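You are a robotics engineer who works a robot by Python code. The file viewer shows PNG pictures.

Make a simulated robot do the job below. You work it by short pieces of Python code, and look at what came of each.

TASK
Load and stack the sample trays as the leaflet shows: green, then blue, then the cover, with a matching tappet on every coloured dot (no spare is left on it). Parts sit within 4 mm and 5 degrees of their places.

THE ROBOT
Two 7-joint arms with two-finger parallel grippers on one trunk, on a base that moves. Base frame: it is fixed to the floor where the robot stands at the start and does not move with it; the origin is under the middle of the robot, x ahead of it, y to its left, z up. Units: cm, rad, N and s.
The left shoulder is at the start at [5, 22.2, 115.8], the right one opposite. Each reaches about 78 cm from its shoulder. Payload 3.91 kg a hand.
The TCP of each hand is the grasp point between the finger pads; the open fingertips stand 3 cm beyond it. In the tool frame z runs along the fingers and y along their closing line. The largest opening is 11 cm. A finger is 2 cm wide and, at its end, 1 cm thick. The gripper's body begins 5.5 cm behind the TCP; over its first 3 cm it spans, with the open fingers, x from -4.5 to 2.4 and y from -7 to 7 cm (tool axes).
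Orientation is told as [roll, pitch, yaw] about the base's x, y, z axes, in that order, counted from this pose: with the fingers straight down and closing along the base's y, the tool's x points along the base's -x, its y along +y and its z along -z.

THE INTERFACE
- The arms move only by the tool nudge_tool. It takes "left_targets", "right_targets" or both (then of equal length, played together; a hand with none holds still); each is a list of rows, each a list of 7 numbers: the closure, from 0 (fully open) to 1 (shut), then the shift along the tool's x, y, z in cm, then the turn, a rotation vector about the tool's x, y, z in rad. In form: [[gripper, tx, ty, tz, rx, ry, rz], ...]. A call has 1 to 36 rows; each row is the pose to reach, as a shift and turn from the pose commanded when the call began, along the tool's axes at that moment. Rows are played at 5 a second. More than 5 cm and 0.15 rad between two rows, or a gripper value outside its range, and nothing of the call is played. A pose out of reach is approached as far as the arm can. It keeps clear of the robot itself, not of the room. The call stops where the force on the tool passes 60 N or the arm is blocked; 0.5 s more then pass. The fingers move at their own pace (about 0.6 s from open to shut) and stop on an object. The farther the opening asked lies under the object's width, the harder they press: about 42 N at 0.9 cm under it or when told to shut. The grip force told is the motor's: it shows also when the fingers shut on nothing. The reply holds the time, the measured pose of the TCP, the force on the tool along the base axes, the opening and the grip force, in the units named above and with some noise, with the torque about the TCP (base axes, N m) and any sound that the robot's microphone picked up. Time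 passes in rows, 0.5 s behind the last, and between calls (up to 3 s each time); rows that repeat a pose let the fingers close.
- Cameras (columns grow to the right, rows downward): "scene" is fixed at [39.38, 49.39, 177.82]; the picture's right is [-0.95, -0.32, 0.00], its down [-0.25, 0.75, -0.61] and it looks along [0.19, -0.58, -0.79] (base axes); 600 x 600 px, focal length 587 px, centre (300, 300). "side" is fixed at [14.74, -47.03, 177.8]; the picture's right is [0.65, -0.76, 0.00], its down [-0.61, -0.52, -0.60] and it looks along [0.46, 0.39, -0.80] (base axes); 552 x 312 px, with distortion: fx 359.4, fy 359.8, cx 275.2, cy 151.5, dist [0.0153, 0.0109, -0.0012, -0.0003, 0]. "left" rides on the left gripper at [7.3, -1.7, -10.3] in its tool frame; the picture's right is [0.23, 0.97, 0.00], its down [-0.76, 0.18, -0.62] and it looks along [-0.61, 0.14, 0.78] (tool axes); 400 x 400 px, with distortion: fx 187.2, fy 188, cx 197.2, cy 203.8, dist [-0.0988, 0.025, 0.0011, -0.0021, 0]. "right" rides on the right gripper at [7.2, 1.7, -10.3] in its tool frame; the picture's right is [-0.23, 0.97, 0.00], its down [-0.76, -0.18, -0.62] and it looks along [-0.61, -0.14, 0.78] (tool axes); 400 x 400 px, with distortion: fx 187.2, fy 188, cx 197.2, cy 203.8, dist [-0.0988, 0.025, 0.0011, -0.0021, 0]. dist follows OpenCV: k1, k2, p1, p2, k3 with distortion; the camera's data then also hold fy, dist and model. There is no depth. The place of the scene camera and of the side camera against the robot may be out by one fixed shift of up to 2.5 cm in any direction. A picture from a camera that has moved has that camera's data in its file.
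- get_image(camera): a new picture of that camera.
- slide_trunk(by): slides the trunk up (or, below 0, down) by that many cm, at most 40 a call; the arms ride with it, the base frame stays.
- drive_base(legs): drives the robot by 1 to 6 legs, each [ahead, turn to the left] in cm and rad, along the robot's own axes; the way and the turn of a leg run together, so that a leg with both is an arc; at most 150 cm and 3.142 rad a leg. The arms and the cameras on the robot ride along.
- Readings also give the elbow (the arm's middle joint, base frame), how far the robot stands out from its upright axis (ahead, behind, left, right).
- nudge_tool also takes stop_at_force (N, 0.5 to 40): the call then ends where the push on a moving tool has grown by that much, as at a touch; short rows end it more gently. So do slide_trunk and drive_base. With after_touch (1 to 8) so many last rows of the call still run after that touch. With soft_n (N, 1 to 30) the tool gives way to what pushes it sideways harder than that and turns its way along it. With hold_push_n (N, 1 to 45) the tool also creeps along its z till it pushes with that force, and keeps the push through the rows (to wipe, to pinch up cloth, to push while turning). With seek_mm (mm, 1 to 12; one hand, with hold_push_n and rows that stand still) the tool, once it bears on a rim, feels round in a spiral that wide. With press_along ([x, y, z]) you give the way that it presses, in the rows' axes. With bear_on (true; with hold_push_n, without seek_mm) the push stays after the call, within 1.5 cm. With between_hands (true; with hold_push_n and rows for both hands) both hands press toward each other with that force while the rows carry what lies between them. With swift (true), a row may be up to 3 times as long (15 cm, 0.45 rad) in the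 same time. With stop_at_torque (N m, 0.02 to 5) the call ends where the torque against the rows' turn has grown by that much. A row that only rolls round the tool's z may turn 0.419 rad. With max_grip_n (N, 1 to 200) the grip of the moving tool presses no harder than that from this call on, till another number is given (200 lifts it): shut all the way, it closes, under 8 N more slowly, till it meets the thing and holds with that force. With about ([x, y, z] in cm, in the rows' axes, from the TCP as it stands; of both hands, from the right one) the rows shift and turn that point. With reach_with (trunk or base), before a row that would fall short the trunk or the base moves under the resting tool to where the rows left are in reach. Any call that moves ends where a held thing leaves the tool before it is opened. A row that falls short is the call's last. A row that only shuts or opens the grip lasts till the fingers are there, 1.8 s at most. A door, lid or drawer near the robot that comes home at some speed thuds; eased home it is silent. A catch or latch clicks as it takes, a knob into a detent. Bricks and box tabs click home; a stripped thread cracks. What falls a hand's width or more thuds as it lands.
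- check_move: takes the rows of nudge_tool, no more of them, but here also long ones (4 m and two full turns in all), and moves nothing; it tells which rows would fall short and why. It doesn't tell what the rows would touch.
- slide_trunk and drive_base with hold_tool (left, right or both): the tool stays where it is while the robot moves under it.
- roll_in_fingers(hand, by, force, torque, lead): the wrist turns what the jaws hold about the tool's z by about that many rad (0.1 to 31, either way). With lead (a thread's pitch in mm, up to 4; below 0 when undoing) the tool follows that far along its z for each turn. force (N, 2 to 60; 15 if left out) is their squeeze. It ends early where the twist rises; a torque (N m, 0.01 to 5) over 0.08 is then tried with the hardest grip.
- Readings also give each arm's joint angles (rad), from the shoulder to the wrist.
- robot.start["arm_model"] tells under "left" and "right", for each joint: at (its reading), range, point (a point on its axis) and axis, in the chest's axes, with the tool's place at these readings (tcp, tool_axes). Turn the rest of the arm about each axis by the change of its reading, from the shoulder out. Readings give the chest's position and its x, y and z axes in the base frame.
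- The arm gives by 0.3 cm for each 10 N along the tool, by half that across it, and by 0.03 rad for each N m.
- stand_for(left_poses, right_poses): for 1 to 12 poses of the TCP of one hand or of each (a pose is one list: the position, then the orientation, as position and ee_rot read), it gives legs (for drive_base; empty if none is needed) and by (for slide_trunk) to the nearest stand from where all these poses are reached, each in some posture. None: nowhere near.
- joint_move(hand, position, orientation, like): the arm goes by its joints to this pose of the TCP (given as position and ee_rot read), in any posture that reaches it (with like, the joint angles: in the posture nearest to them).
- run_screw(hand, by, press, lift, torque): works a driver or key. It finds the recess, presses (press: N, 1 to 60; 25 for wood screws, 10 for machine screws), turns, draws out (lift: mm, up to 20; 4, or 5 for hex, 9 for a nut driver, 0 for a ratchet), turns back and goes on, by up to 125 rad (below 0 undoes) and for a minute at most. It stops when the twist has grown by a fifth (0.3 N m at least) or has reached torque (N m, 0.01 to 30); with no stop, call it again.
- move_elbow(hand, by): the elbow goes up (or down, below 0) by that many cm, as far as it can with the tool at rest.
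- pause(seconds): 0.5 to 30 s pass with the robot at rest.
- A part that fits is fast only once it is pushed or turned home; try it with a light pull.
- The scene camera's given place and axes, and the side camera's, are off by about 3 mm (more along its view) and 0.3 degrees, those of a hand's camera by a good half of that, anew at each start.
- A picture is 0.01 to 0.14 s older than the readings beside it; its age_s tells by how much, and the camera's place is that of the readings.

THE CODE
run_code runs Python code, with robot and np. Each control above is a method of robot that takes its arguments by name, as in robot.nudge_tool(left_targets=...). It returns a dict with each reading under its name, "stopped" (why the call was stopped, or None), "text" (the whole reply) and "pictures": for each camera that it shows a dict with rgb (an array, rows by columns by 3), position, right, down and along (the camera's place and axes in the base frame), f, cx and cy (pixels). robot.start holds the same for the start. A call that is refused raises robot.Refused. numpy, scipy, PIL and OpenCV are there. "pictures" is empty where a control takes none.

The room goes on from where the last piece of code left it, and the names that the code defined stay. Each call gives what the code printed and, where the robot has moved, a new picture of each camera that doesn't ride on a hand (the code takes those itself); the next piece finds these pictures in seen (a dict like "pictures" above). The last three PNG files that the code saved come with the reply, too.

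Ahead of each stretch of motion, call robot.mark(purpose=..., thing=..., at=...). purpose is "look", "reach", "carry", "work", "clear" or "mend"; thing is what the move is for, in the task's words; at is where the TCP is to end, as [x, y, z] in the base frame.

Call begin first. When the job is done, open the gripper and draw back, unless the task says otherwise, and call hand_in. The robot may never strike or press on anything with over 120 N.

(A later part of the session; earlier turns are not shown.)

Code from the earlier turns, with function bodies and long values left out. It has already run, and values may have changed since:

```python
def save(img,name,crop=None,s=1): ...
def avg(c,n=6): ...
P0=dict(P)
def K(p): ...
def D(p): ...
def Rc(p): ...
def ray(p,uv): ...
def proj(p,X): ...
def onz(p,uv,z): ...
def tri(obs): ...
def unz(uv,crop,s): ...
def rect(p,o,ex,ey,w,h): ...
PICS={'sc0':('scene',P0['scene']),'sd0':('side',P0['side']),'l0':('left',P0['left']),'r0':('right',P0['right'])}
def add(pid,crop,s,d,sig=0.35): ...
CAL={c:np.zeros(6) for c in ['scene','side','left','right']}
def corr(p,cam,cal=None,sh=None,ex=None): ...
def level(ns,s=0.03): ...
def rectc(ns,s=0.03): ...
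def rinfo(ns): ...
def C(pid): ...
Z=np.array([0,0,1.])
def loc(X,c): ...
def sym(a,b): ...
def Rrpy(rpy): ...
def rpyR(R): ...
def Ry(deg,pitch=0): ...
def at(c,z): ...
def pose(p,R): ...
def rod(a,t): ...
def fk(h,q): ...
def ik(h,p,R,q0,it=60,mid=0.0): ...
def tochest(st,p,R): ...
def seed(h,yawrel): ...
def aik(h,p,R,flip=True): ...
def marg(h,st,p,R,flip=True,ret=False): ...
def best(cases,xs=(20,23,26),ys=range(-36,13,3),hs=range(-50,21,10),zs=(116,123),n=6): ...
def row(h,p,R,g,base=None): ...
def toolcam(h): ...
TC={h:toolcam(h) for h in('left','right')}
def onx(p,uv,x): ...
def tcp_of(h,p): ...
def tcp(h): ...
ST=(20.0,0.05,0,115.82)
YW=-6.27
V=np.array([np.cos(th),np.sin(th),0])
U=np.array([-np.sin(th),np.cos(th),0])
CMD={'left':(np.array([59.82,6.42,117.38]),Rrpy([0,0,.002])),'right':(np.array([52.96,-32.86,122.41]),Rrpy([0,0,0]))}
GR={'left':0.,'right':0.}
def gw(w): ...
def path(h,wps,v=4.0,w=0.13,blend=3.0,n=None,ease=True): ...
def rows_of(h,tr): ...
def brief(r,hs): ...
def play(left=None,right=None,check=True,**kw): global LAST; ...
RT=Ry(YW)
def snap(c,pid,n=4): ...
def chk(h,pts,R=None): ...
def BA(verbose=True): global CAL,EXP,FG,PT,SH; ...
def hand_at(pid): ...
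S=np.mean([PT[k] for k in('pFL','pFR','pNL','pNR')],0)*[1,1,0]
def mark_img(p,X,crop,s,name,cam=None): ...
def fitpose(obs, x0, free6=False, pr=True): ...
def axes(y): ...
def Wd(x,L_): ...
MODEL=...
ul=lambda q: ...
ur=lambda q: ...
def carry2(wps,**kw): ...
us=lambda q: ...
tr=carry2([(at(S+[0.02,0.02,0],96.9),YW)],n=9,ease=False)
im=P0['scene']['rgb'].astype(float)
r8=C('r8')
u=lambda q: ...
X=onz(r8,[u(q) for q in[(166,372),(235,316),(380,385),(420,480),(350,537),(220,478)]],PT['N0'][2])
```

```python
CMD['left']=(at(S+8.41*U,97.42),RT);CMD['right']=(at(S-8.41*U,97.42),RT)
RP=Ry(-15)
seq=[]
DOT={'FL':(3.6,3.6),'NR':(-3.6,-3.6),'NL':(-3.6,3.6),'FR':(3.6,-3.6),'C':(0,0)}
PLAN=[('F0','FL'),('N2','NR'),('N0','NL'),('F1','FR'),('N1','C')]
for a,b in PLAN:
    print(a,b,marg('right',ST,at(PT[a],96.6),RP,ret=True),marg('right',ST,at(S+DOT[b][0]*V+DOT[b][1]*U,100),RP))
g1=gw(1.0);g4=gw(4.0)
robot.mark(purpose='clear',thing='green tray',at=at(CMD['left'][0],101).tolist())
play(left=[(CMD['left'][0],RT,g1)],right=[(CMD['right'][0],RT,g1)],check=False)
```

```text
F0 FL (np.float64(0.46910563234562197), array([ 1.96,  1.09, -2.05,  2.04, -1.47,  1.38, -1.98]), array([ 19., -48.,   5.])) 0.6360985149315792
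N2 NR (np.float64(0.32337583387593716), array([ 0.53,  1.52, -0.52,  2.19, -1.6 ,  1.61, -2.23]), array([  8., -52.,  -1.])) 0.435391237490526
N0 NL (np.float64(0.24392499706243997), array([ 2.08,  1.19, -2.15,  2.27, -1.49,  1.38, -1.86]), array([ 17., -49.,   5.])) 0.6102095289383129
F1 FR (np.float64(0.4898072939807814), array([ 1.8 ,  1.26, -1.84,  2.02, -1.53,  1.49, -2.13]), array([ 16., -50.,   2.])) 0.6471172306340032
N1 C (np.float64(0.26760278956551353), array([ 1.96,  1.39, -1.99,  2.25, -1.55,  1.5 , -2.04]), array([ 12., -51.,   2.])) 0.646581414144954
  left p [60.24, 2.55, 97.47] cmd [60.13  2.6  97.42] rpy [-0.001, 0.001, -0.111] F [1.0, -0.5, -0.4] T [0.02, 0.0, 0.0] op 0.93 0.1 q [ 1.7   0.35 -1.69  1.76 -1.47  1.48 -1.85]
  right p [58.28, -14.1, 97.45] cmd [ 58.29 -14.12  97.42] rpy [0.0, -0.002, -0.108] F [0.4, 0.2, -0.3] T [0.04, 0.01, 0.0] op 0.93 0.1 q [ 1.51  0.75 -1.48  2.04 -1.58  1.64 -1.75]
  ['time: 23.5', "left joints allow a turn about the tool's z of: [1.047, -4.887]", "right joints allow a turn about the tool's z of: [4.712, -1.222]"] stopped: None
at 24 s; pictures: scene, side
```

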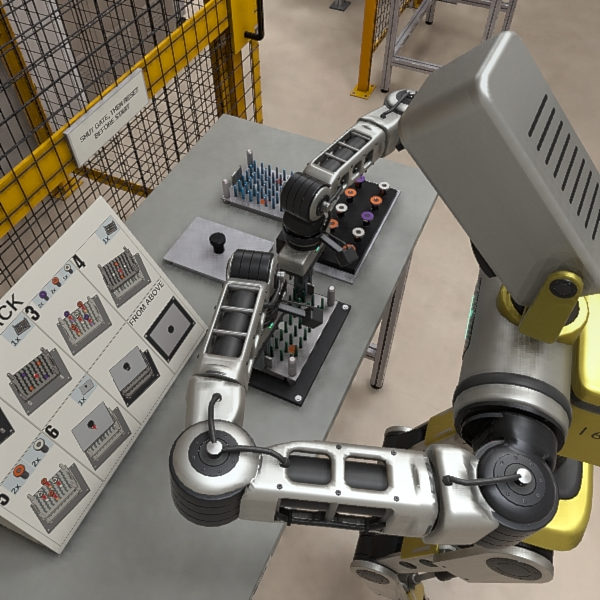

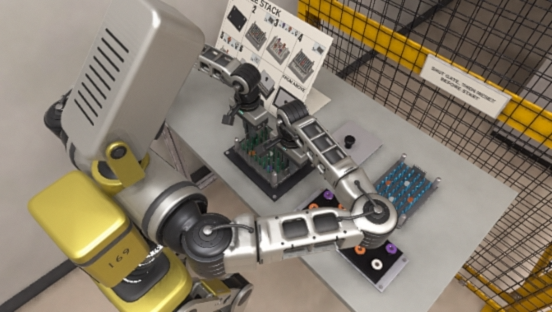

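```python
def hop(h,end,R,g,ztop,up=3.5,down=2.5,v=4.0,g_up=None,n=None):
    """straight up by `up`, arc over at ztop, straight down the last `down` cm"""
    p0,R0_=CMD[h];g0=GR[h] if g_up is None else g_up;end=np.array(end,float)
    tr=[(p0+Z*up*0.35,R0_,g0),(p0+Z*up,R0_,g0)] if up>0 else []
    keep=CMD[h],GR[h];CMD[h]=(p0+Z*up,R0_);GR[h]=g0
    e2=end+Z*down
    d=(end-p0)*[1,1,0];Ld=np.linalg.norm(d);d=d/Ld
    za,zb=max(ztop,p0[2]+up),max(ztop,e2[2])
    a=at(p0+d*min(0.35*(za-p0[2]-up),Ld/4),za);b=at(end-d*min(0.35*(zb-e2[2]),Ld/4),zb)
    mid=path(h,[(a,R0_,g0),(b,R,g),(e2,R,g)],v=v,blend=2.5,n=n)
    CMD[h],GR[h]=keep
    tr+=mid
    if down>0: tr+=[(end+Z*down*0.4,R,g),(end+Z*down*0.08,R,g),(end,R,g)]
    return tr
tR=hop('right',at(PT['F0'],99.0),RP,g4,102.5,up=3.5,down=0)
tL=hop('left',[59,24,106],RT,g1,104,up=3.5,down=0)
while len(tR)<len(tL): tR.append(tR[-1])
while len(tL)<len(tR): tL.append(tL[-1])
print(len(tR),np.array([t[0] for t in tR]))
robot.mark(purpose='reach',thing='purple tappet',at=at(PT['F0'],96.65).tolist())
play(left=tL,right=tR)
snap('right','r9');snap('scene','sc4');snap('side','sd4');snap('left','l8')
mark_img(PICS['r9'][1],[PT[k] for k in PT if k[0] in 'NF' and len(k)==2],(60,40,300,230),5,'a.png',C('r9'))
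S=np.mean([PT[k] for k in('pFL','pFR','pNL','pNR')],0)*[1,1,0]
xg=[S[0],S[1],YW,93.70]
mark_img(PICS['sc4'][1],Wd(xg,MODEL),(190,250,370,420),6,'b.png',C('sc4'))
mark_img(PICS['l8'][1],Wd(xg,MODEL),(0,20,200,220),5,'c.png',C('l8'))
```

```text
10 [[ 58.29 -14.12  98.64]
 [ 58.29 -14.12 100.92]
 [ 58.3  -14.58 102.07]
 [ 58.37 -16.83 102.5 ]
 [ 58.46 -20.02 102.5 ]
 [ 58.55 -23.21 102.5 ]
 [ 58.62 -25.75 101.58]
 [ 58.64 -26.53  99.75]
 [ 58.65 -26.79  99.  ]
 [ 58.65 -26.79  99.  ]]
  left p [59.11, 23.96, 105.88] cmd [ 59.  24. 106.] rpy [-0.001, 0.001, -0.113] F [-0.6, 0.3, -0.1] T [0.01, 0.02, -0.03] op 0.93 0.0 q [ 1.83  1.02 -1.57  1.99 -1.35  1.72 -2.27]
  right p [58.52, -26.73, 98.89] cmd [ 58.65 -26.79  99.  ] rpy [-0.001, 0.003, -0.263] F [-0.5, -0.7, 0.3] T [-0.02, 0.02, -0.01] op 4.02 0.1 q [ 1.5   1.13 -1.4   2.04 -1.55  1.68 -1.96]
  ['time: 26.0', "left joints allow a turn about the tool's z of: [0.698, -5.236]", "right joints allow a turn about the tool's z of: [4.887, -1.047]"] stopped: None
at 26 s; pictures: scene, side, a.png, b.png, c.png
```

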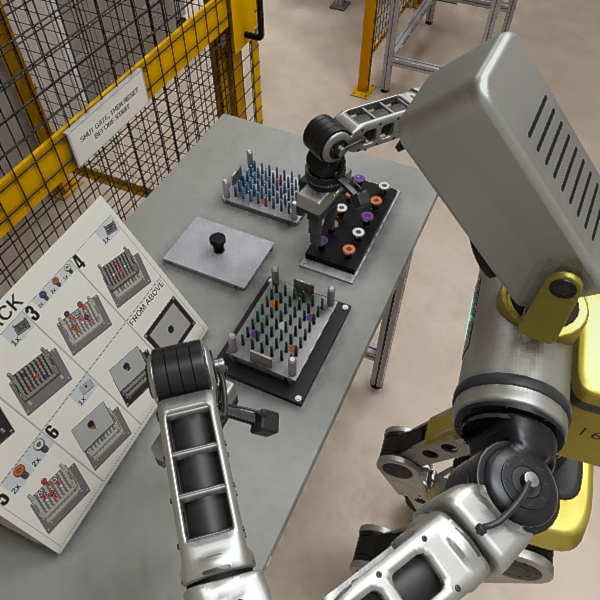

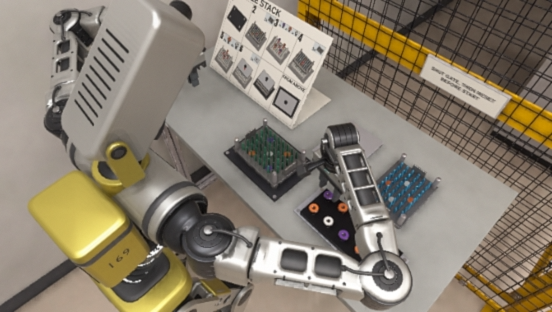

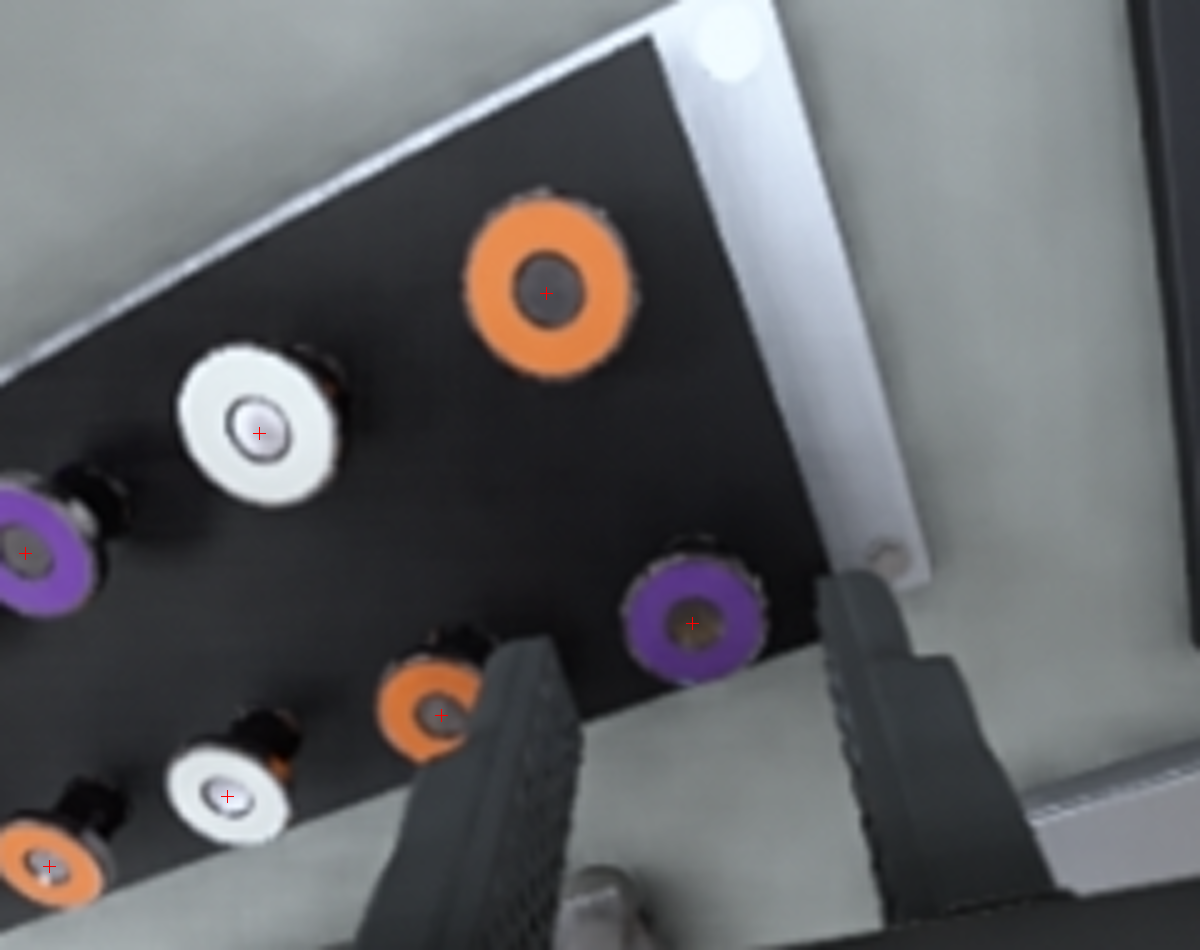

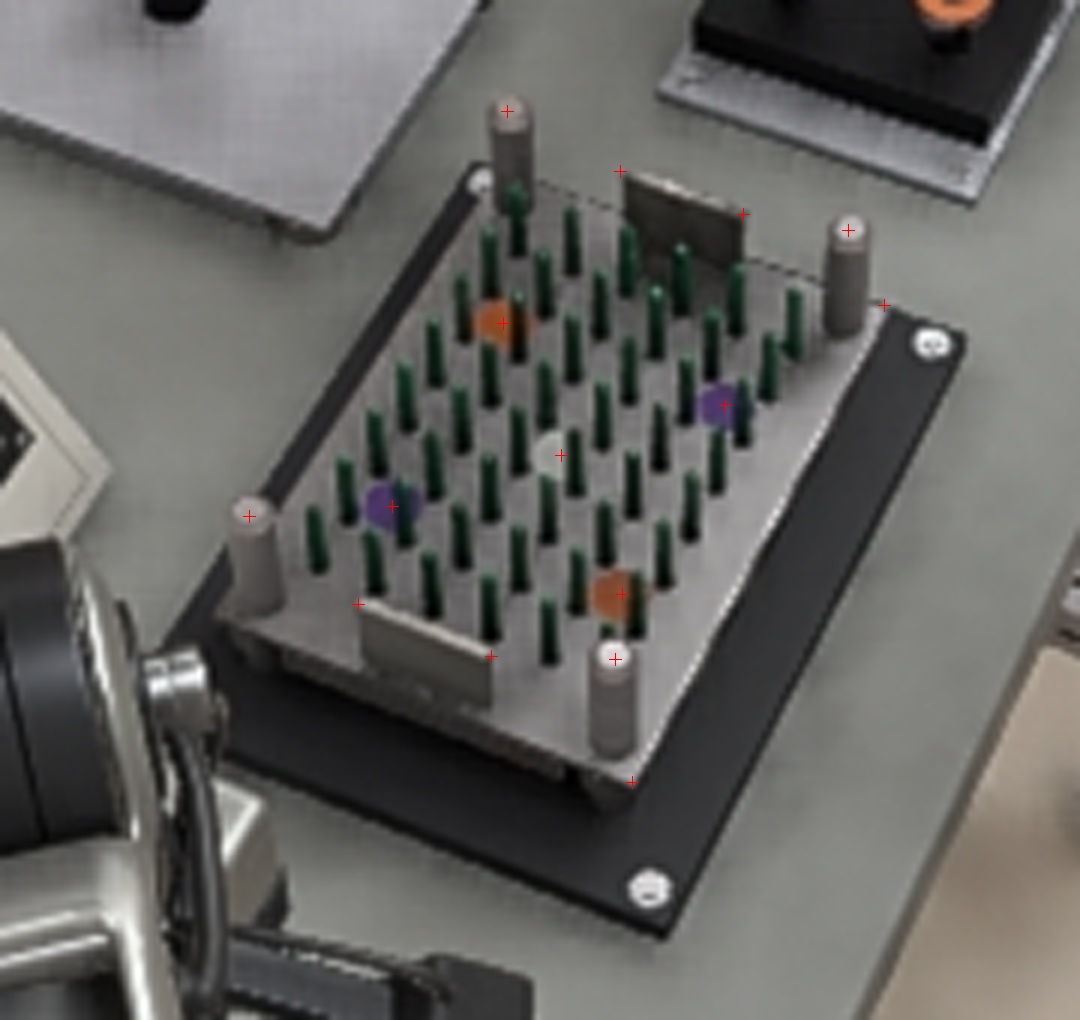

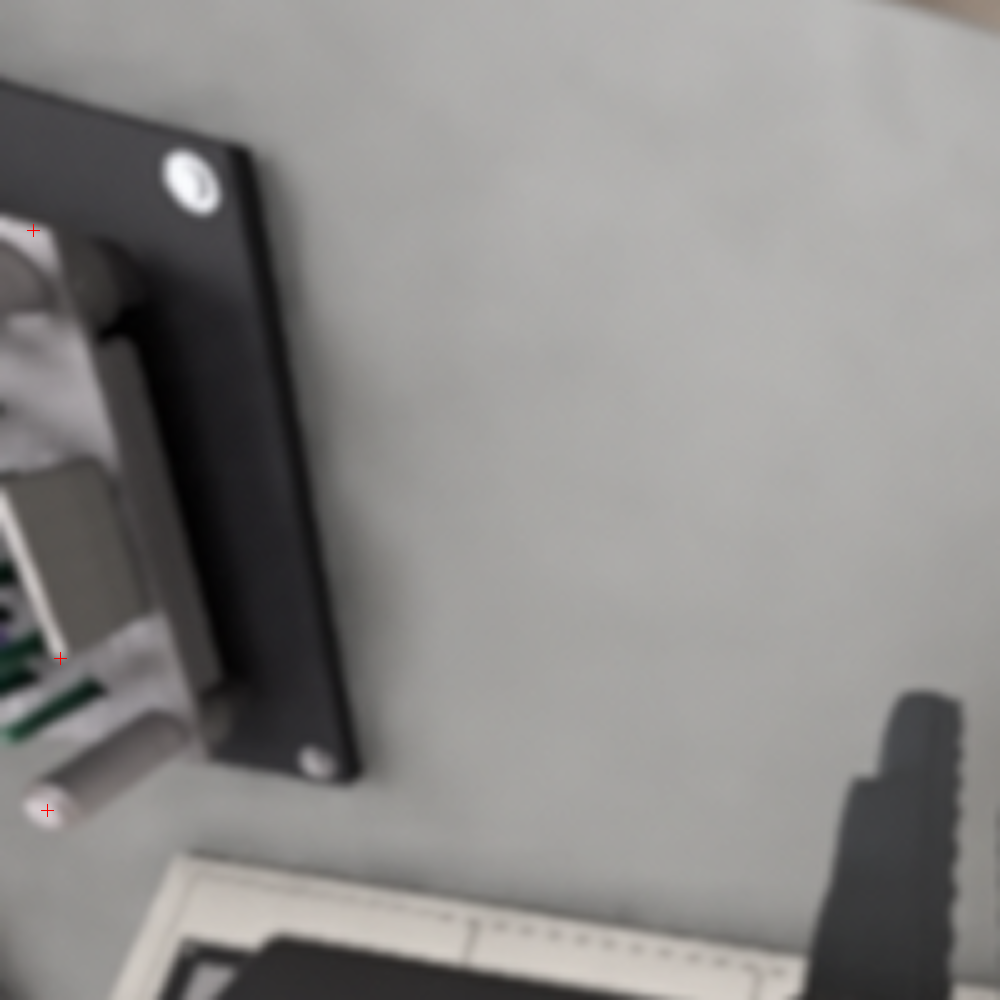

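```python
def intool(pid,uv,zw):
    h=PICS[pid][0];X=onz(C(pid),[uv],zw)[0];p,R=hand_at(pid);return X-p,X
print(intool('r9',unz((695,623),(60,40),5),94.34))
ZG=96.65
robot.mark(purpose='reach',thing='purple tappet',at=at(PT['F0'],ZG).tolist())
e=at(PT['F0'],ZG)+[0.05,0.0,0]
GC=gw(1.7)
play(right=[(e+Z*1.2,RP,gw(3.7)),(e+Z*0.3,RP,gw(3.4)),(e,RP,gw(3.4)),(e,RP,gw(3.4)),(e,RP,GC),(e,RP,GC)])
snap('right','r10')
save(PICS['r10'][1],'a.png',(150,120,250,210),10)
```

```text
(array([ 0.12, -0.05, -4.57]), array([ 58.68, -26.74,  94.34]))
  right p [58.7, -26.84, 96.64] cmd [ 58.7  -26.79  96.65] rpy [-0.001, 0.003, -0.263] F [-0.1, -0.4, 0.4] T [0.01, -0.01, 0.02] op 2.34 25.5 q [ 1.45  1.13 -1.44  2.05 -1.61  1.61 -1.97]
  ['time: 27.7', "right joints allow a turn about the tool's z of: [4.887, -1.047]"] stopped: None
at 28 s; pictures: scene, side, a.png
```

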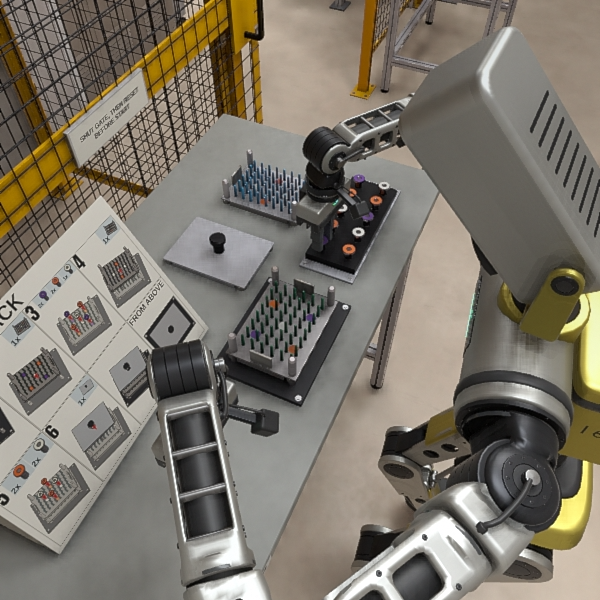

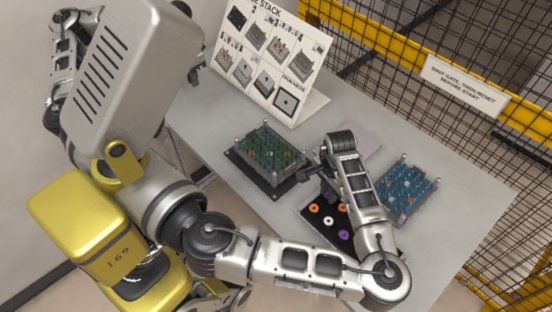

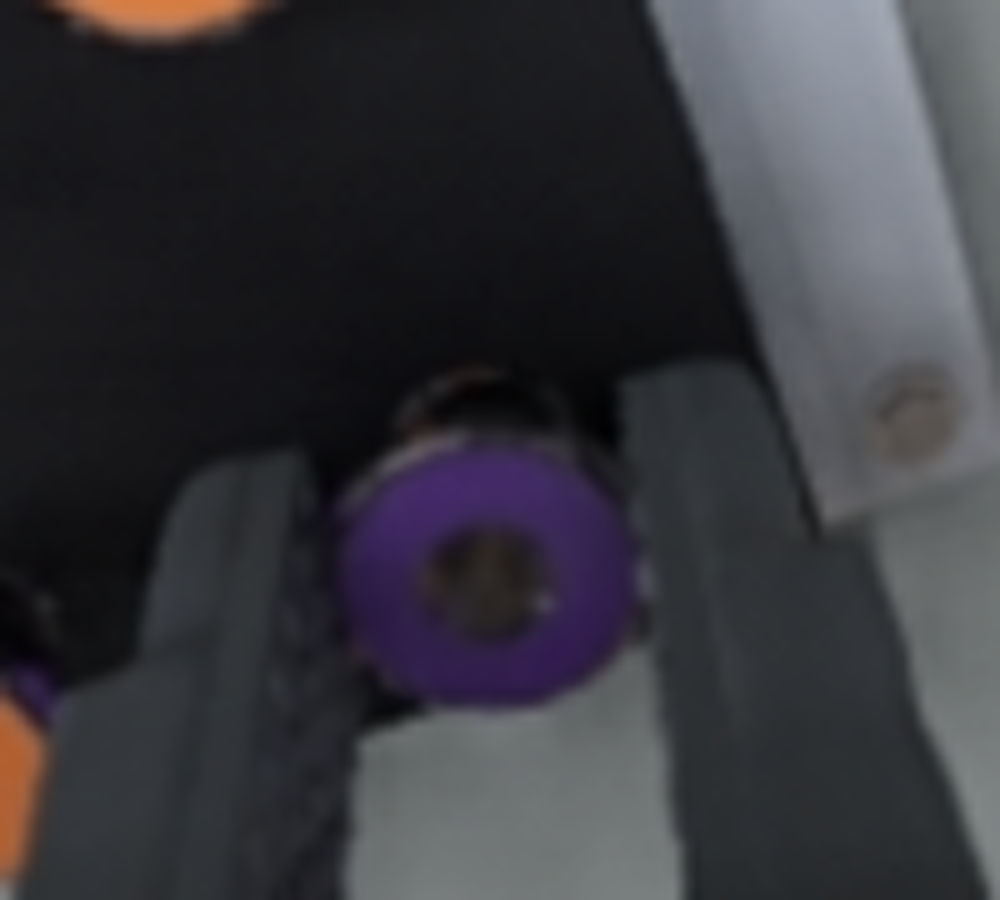

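```python
def dotpos(b): return S+DOT[b][0]*V+DOT[b][1]*U
def head_in_tool(uv,zt=2.31):
    tc=corr(TC['right'],'right');return onz(tc,[uv],zt)[0]
print(head_in_tool(unz((487,583),(150,120),10)))
robot.mark(purpose='carry',thing='purple tappet',at=at(dotpos('FL'),99.85).tolist())
t=hop('right',at(dotpos('FL'),103.8),RP,GC,105.8,up=4.0,down=0)
print(np.array([q[0] for q in t]))
play(right=t)
snap('right','r11');snap('scene','sc5');snap('left','l9');snap('side','sd5')
p,R=hand_at('r11');print(p)
pts=[p+R@[0,0,z] for z in(2.31,6.16)]+[at(dotpos('FL'),93.7),at(dotpos('FL'),96.55)]
mark_img(PICS['r11'][1],pts+list(Wd(xg,MODEL)),(120,80,270,210),7,'a.png',C('r11'))
mark_img(PICS['sc5'][1],pts,(210,260,310,360),9,'b.png',C('sc5'))
mark_img(PICS['l9'][1],pts,(0,100,100,220),8,'c.png',C('l9'))
```

```text
[-0.15 -0.07  2.31]
[[ 58.7  -26.79  98.05]
 [ 58.7  -26.79 100.65]
 [ 58.79 -26.31 102.03]
 [ 58.99 -25.22 104.6 ]
 [ 59.5  -22.46 105.8 ]
 [ 60.16 -18.85 105.8 ]
 [ 60.82 -15.25 105.8 ]
 [ 61.49 -11.65 105.8 ]
 [ 62.15  -8.04 105.8 ]
 [ 62.81  -4.44 105.8 ]
 [ 63.1   -2.89 104.66]
 [ 63.15  -2.59 103.8 ]]
  right p [63.13, -2.64, 103.85] cmd [ 63.15  -2.59 103.8 ] rpy [-0.001, 0.003, -0.263] F [-0.6, 0.0, -0.5] T [-0.02, -0.01, 0.01] op 2.34 25.4 q [ 1.66  0.31 -1.45  1.61 -1.48  1.72 -1.57]
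  ['time: 30.5', "right joints allow a turn about the tool's z of: [4.538, -1.396]"] stopped: None
[ 63.13  -2.57 103.84]
at 31 s; pictures: scene, side, a.png, b.png, c.png
```

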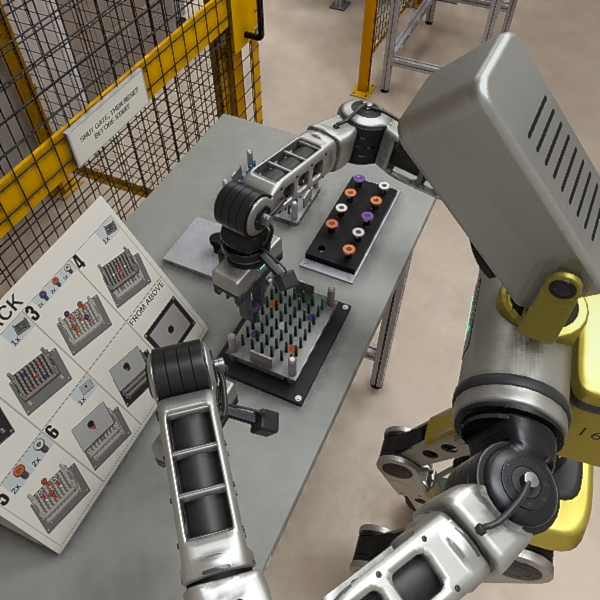

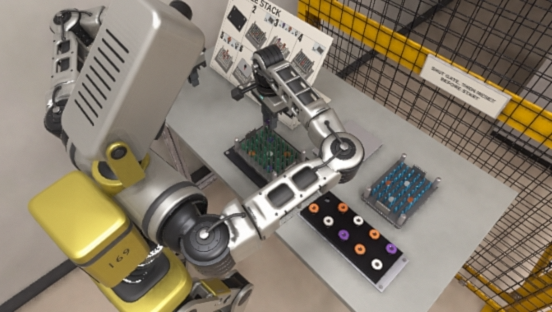

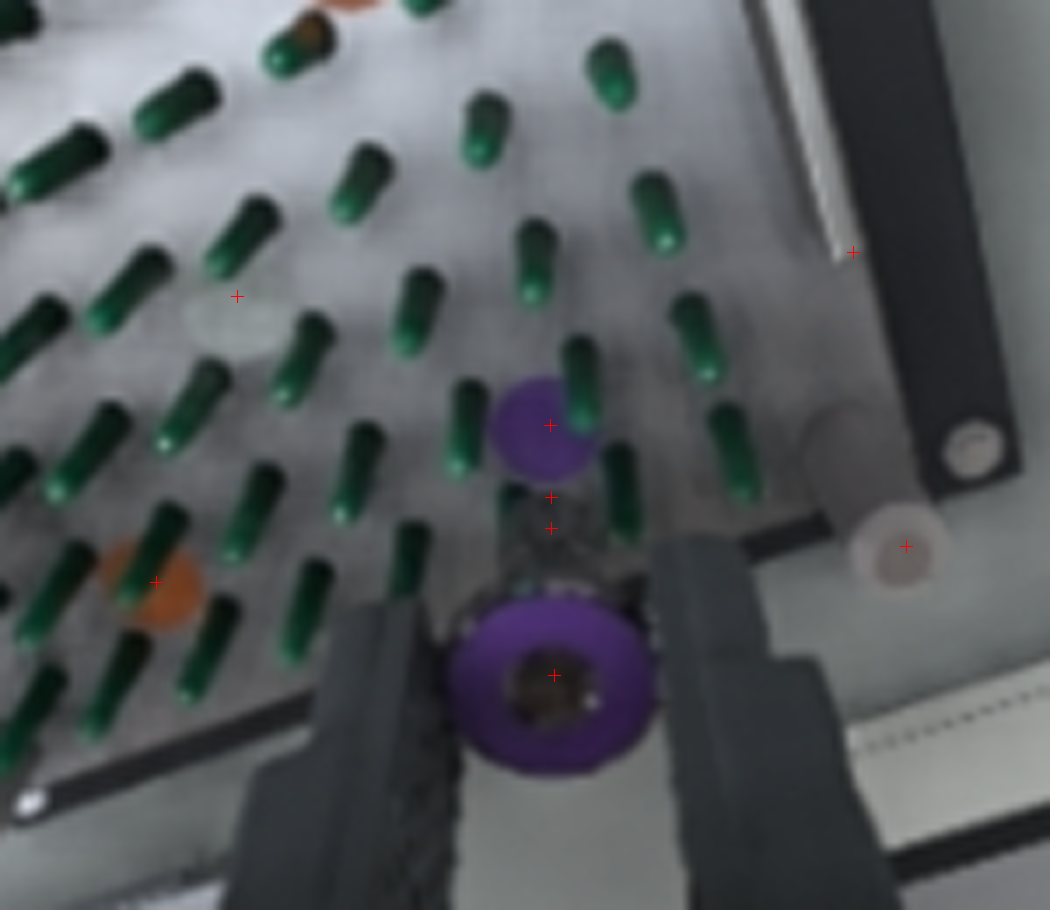

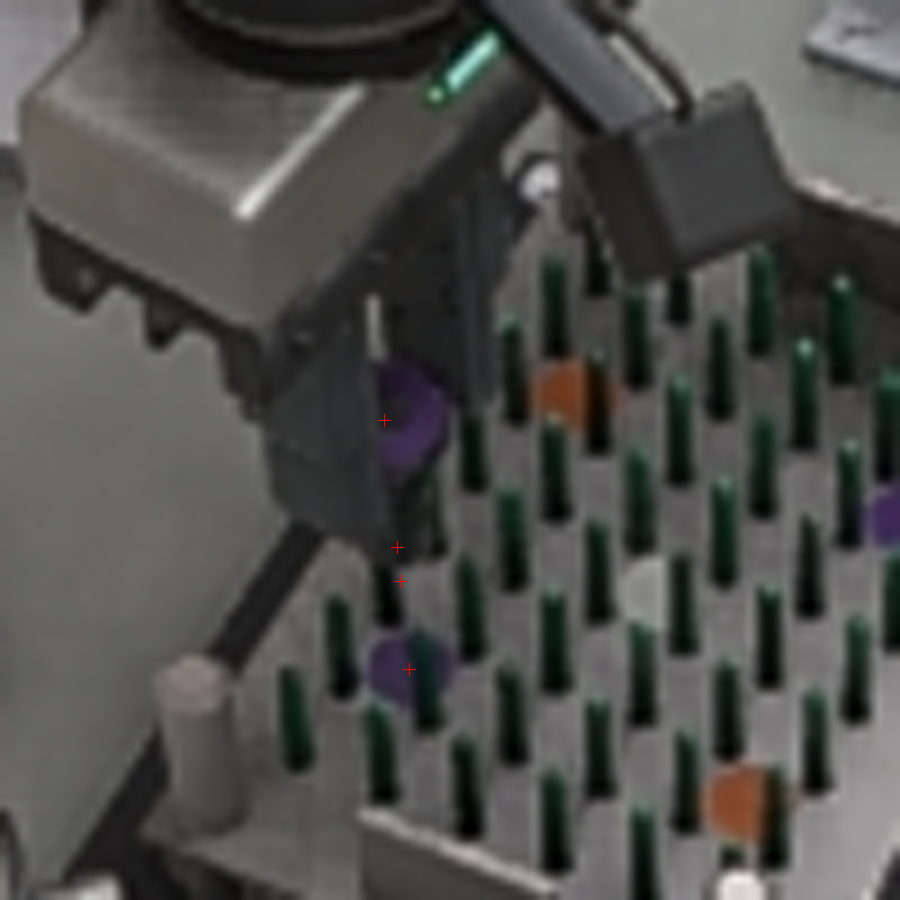

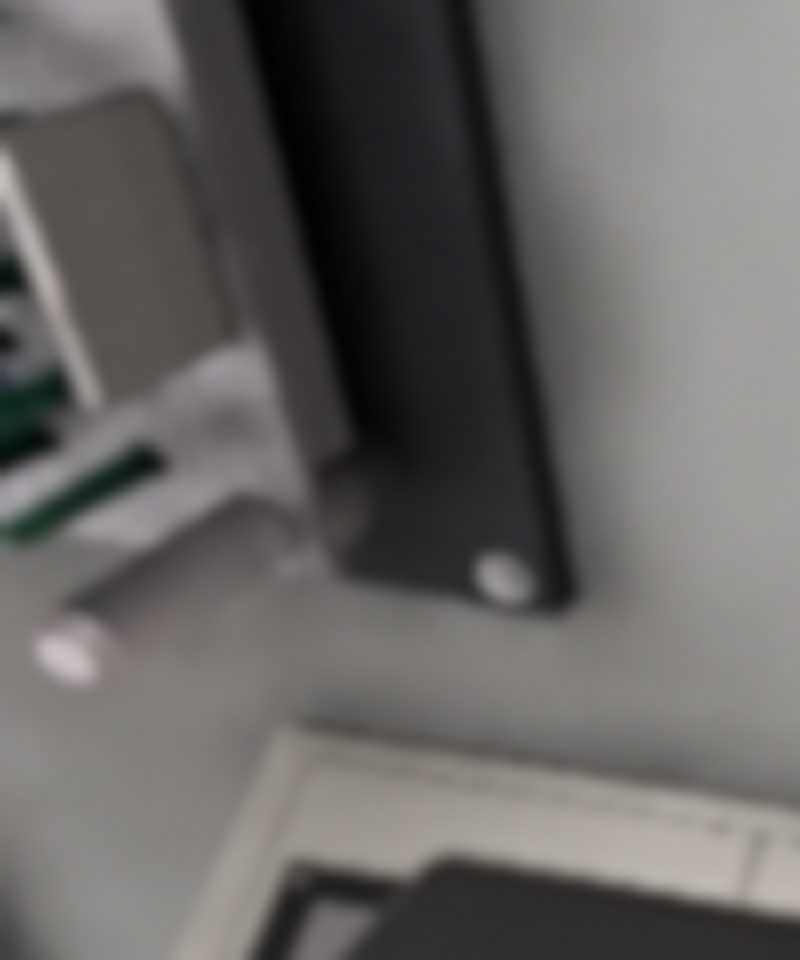

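```python
e=at(dotpos('FL'),99.6)+[-0.06,0,0]
zs=[103.2,102.6,102.0,101.4,100.9,100.5,100.25,100.05,99.9,99.75,99.6,99.45]
r=play(right=[(at(e,z),RP,GC) for z in zs],stop_at_force=3)
snap('right','r12');snap('scene','sc6')
p,R=hand_at('r12');print(p)
pts=[at(dotpos('FL'),z) for z in(93.7,97.55)]
mark_img(PICS['r12'][1],pts,(150,120,250,210),10,'a.png',C('r12'))
mark_img(PICS['sc6'][1],pts,(210,260,310,360),9,'b.png',C('sc6'))
```

```text
right p [63.02, -2.56, 99.83] cmd [63.02 -2.56 99.83] rpy [-0.001, 0.003, -0.263] F [0.2, -0.1, -0.1] T [0.02, -0.02, 0.0] op 2.34 24.8 q [ 1.59  0.32 -1.49  1.64 -1.54  1.65 -1.57]
  ['time: 33.6', "right joints allow a turn about the tool's z of: [4.538, -1.396]", "stopped in row 12 (right hand): the force on the tool changed by as much as was asked; the commanded pose now lies on the row's line, as far along as the tool got"] stopped: stopped in row 12 (right hand): the force on the tool changed by as much as was asked; the commanded pose now lies on the row's line, as far along as the tool got
[63.03 -2.62 99.74]
at 34 s; pictures: scene, side, a.png, b.png
```

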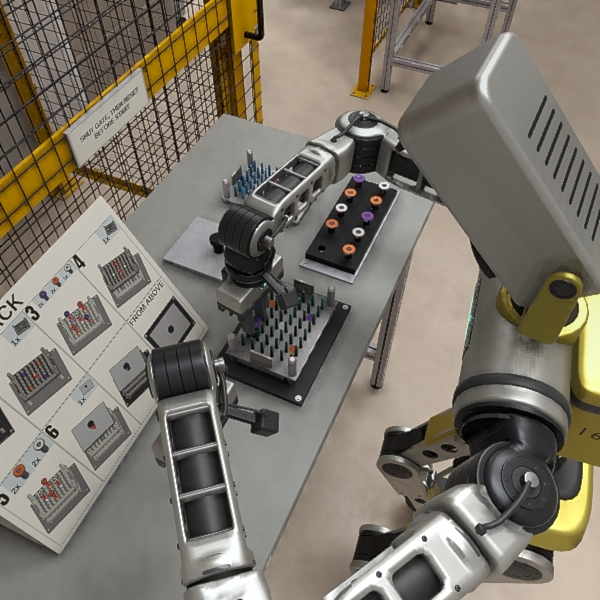

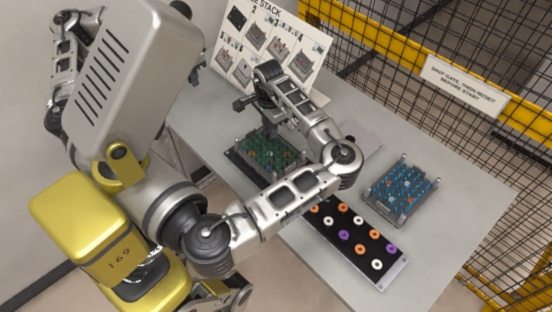

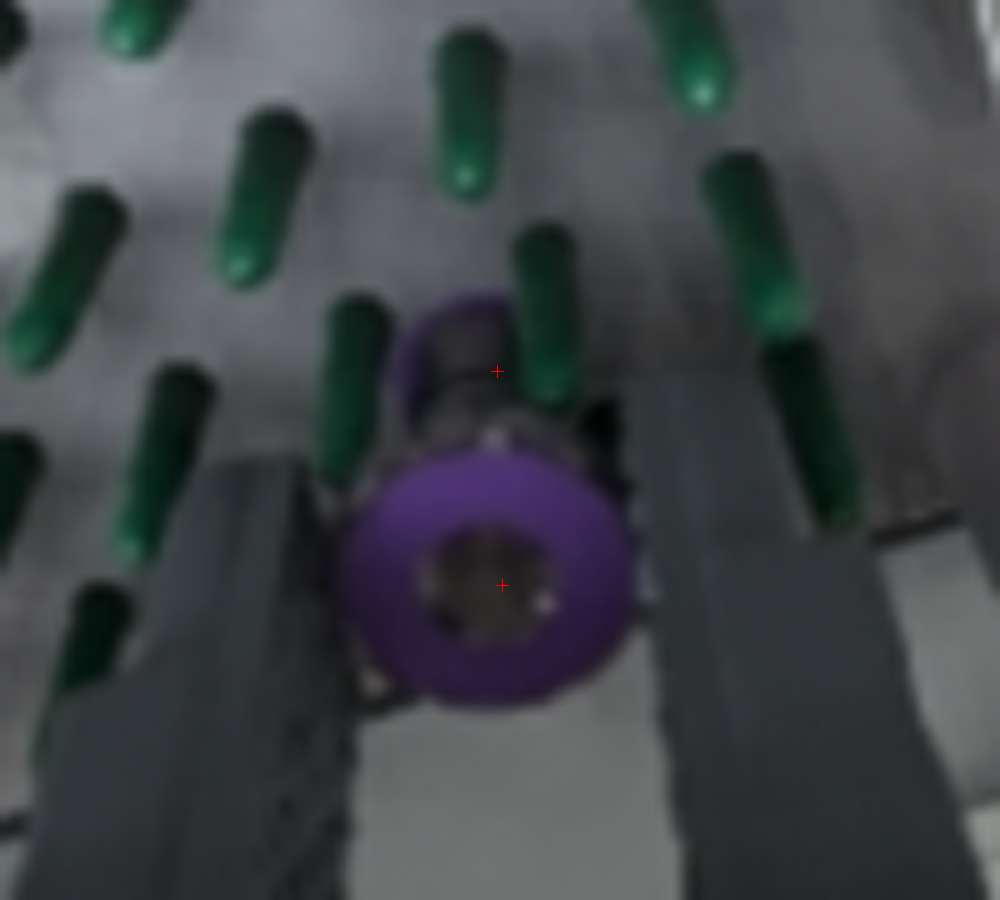

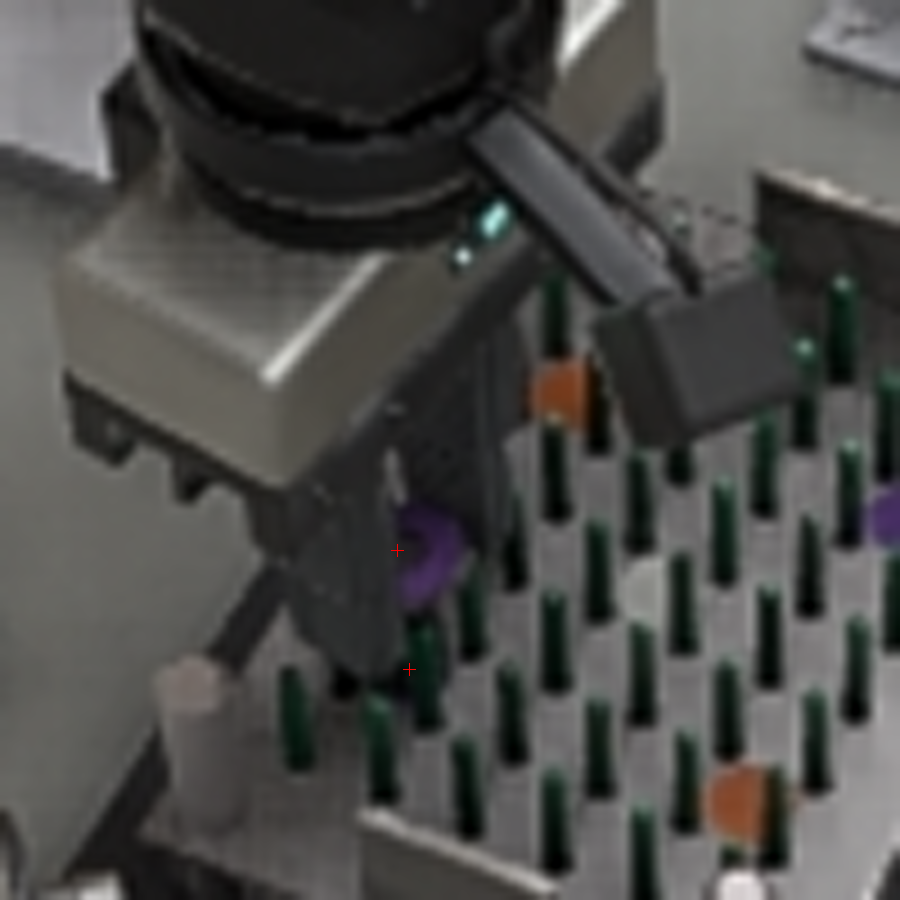

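```python
GO=gw(3.5)
CMD['right']=(at(e,99.77),RP)
def fetch(k,name,ztop,prev=None,R=RP):
    p0,R0_=CMD['right']
    if prev:
        robot.mark(purpose='clear',thing=prev,at=(p0+Z*2.5).tolist())
        play(right=[(p0,R0_,GO)],check=False)
    e=at(PT[k],ZG)+[0.05,0,0]
    robot.mark(purpose='reach',thing=name,at=e.tolist())
    t=hop('right',e,R,GO,ztop,up=2.2,down=2.4)
    r=play(right=t+[(e,R,GO),(e,R,GC),(e,R,GC)])
    assert not r['stopped'] and 2.2<r['right_opening']<2.5,'grip?'
def bring(tgt,name,zseat,R=RP):
    robot.mark(purpose='carry',thing=name,at=at(tgt,zseat).tolist())
    t=hop('right',at(tgt,zseat+3.7),R,GC,zseat+5.9,up=4.0,down=0)
    r=play(right=t);assert not r['stopped']
NP=[20]
def hover_pic(tgt,zdot,xtray,model):
    NP[0]+=1;pid='r%d'%NP[0];snap('right',pid);p,R=hand_at(pid)
    pts=[p+R@[-0.12,-0.05,z] for z in(2.31,6.2)]+[at(tgt,zdot)]
    mark_img(PICS[pid][1],pts+list(Wd(xtray,model)),(110,70,290,220),6,'a.png',C(pid))
    return pid
print(chk('right',[list(at(PT['N2'],103))+[-15],list(at(PT['N2'],96.6))+[-15],list(at(PT['N2'],105))+[-15],list(at(dotpos('NR'),105))+[-15],list(at(dotpos('NL'),100))+[-15]]))
fetch('N2','purple tappet',102.5,prev='purple tappet')
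tgt=dotpos('NR');bring(tgt,'purple tappet',99.75);pid=hover_pic(tgt,93.65,xg,MODEL)
snap('scene','sc7');mark_img(PICS['sc7'][1],[at(dotpos('FL'),97.47)],(210,260,360,400),6,'b.png',C('sc7'))
```

```text
every row is in reach
  right p [63.03, -2.57, 99.83] cmd [63.09 -2.59 99.77] rpy [-0.001, 0.003, -0.263] F [0.4, 0.6, 0.4] T [-0.04, -0.01, -0.01] op 3.43 0.1 q [ 1.59  0.32 -1.49  1.64 -1.54  1.65 -1.57]
  ['time: 34.2', "right joints allow a turn about the tool's z of: [4.538, -1.396]"] stopped: None
  right p [51.94, -36.19, 96.57] cmd [ 52.05 -36.13  96.65] rpy [-0.003, 0.003, -0.263] F [0.2, 0.8, 0.3] T [-0.03, -0.04, -0.02] op 2.34 25.5 q [ 1.41  1.54 -1.4   2.19 -1.57  1.58 -2.23]
  ['time: 38.9', "right joints allow a turn about the tool's z of: [5.236, -0.698]"] stopped: None
  right p [55.06, -8.86, 103.41] cmd [ 55.21  -8.96 103.45] rpy [-0.003, 0.003, -0.263] F [-0.4, 0.2, 0.0] T [0.0, 0.0, 0.04] op 2.36 24.7 q [ 1.66  0.59 -1.43  2.06 -1.41  1.71 -1.4 ]
  ['time: 42.0', "right joints allow a turn about the tool's z of: [4.887, -1.571]"] stopped: None
at 42 s; pictures: scene, side, a.png, b.png
```

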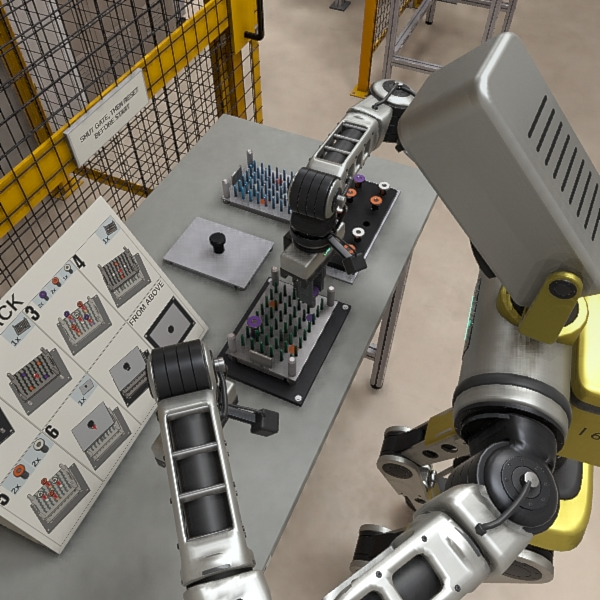

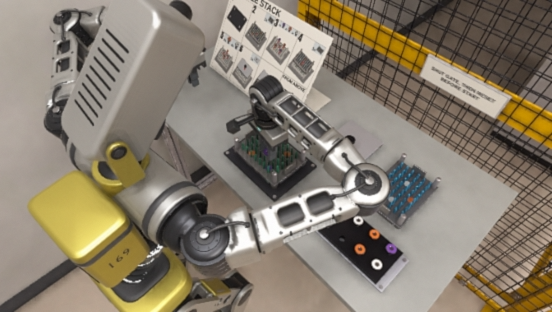

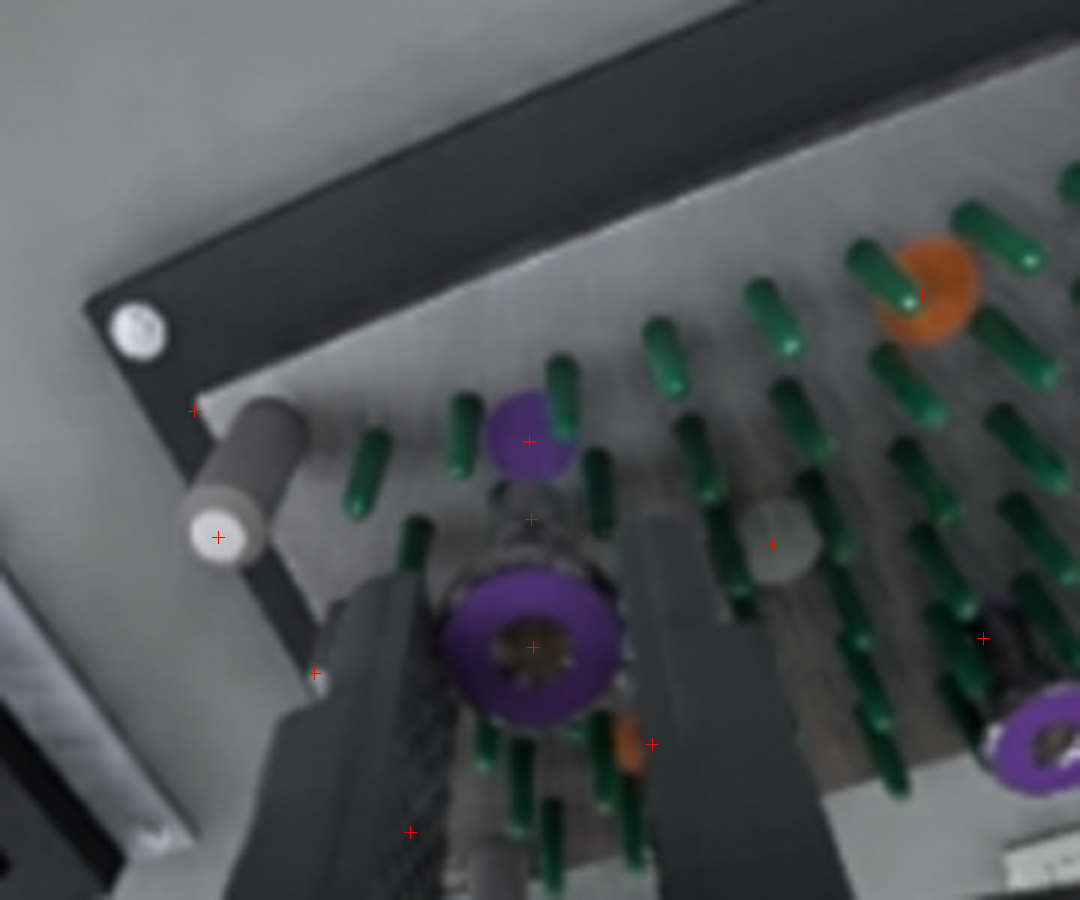

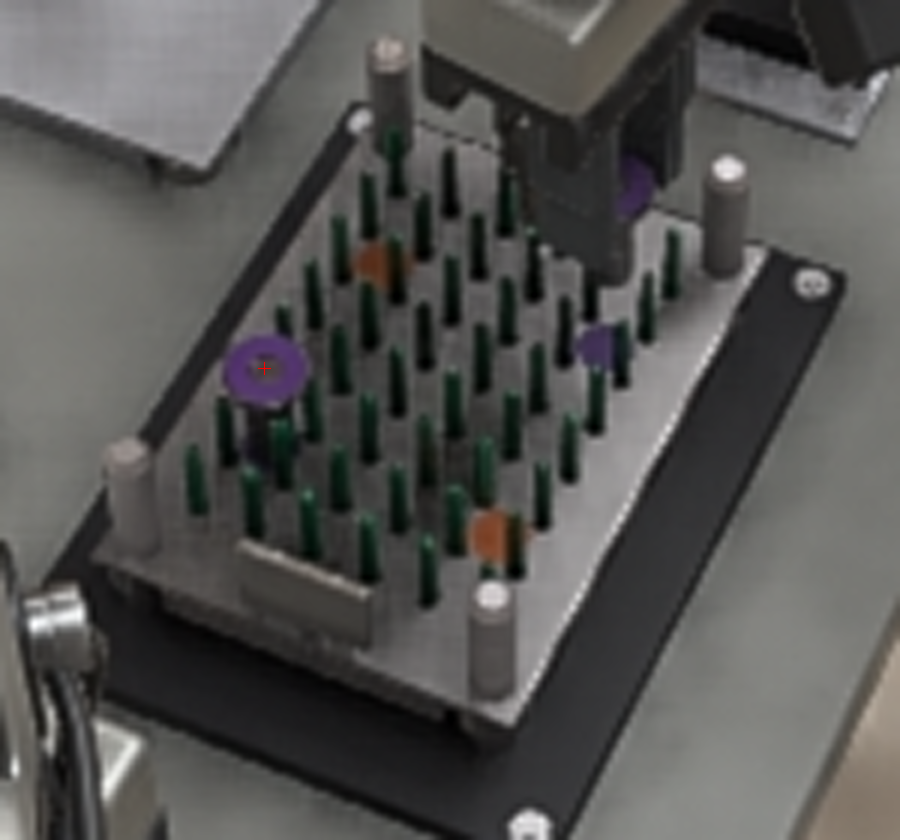

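```python
def lower(tgt,zseat,name,d=(-0.08,0),R=RP):
    e=at(tgt,zseat)+[d[0],d[1],0]
    robot.mark(purpose='carry',thing=name,at=e.tolist())
    r=play(right=[(e+Z*dz,R,GC) for dz in(3.0,2.2,1.4,0.8,0.4,0.15,-0.05,-0.25,-0.45)],stop_at_force=3,check=False)
    z=(r['right_position'][2]+tcp('right')[0][2])/2
    print('seat z',z)
    assert r['stopped'] and abs(z-zseat)<0.3,'seat?'
    CMD['right']=(at(e,(z+zseat)/2),R)
lower(tgt,99.75,'purple tappet')
fetch('N0','orange tappet',102.5,prev='purple tappet')
tgt=dotpos('NL');bring(tgt,'orange tappet',99.75);pid=hover_pic(tgt,93.65,xg,MODEL)
def scene_check(names,z,f=dotpos):
    NP[0]+=1;k='sc%d'%NP[0];snap('scene',k);mark_img(PICS[k][1],[at(f(n),z) for n in names],(210,240,360,400),6,'b.png',C(k))
scene_check(['FL','NR'],97.47)
```

```text
right p [55.15, -8.99, 99.71] cmd [55.15 -8.99 99.71] rpy [-0.001, 0.003, -0.263] F [-0.6, -0.3, 0.0] T [-0.01, -0.01, -0.01] op 2.34 25.3 q [ 1.59  0.6  -1.48  2.08 -1.51  1.66 -1.4 ]
  ['time: 44.6', "right joints allow a turn about the tool's z of: [4.363, -1.571]", "stopped in row 9 (right hand): the force on the tool changed by as much as was asked; the commanded pose now lies on the row's line, as far along as the tool got"] stopped: stopped in row 9 (right hand): the force on the tool changed by as much as was asked; the commanded pose now lies on the row's line, as far along as the tool got
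seat z 99.67196218331809
  right p [55.15, -8.99, 99.7] cmd [55.13 -8.96 99.71] rpy [-0.001, 0.003, -0.263] F [-0.3, -0.9, -0.1] T [-0.01, -0.01, -0.01] op 3.46 0.0 q [ 1.59  0.6  -1.48  2.08 -1.51  1.66 -1.4 ]
  ['time: 45.2', "right joints allow a turn about the tool's z of: [4.363, -1.571]"] stopped: None
  right p [53.19, -26.17, 96.7] cmd [ 53.14 -26.17  96.65] rpy [-0.003, 0.003, -0.263] F [0.6, 0.6, 0.3] T [0.0, 0.01, 0.03] op 2.34 24.6 q [ 1.45  1.24 -1.44  2.27 -1.6   1.61 -1.86]
  ['time: 49.1', "right joints allow a turn about the tool's z of: [4.712, -1.047]"] stopped: None
  right p [55.86, -1.65, 103.46] cmd [ 56.    -1.81 103.45] rpy [-0.003, 0.003, -0.263] F [0.3, 0.0, -0.8] T [-0.01, 0.01, -0.01] op 2.34 26.1 q [ 1.68  0.34 -1.45  1.88 -1.42  1.69 -1.32]
  ['time: 51.9', "right joints allow a turn about the tool's z of: [5.061, -1.571]"] stopped: None
at 52 s; pictures: scene, side, a.png, b.png
```

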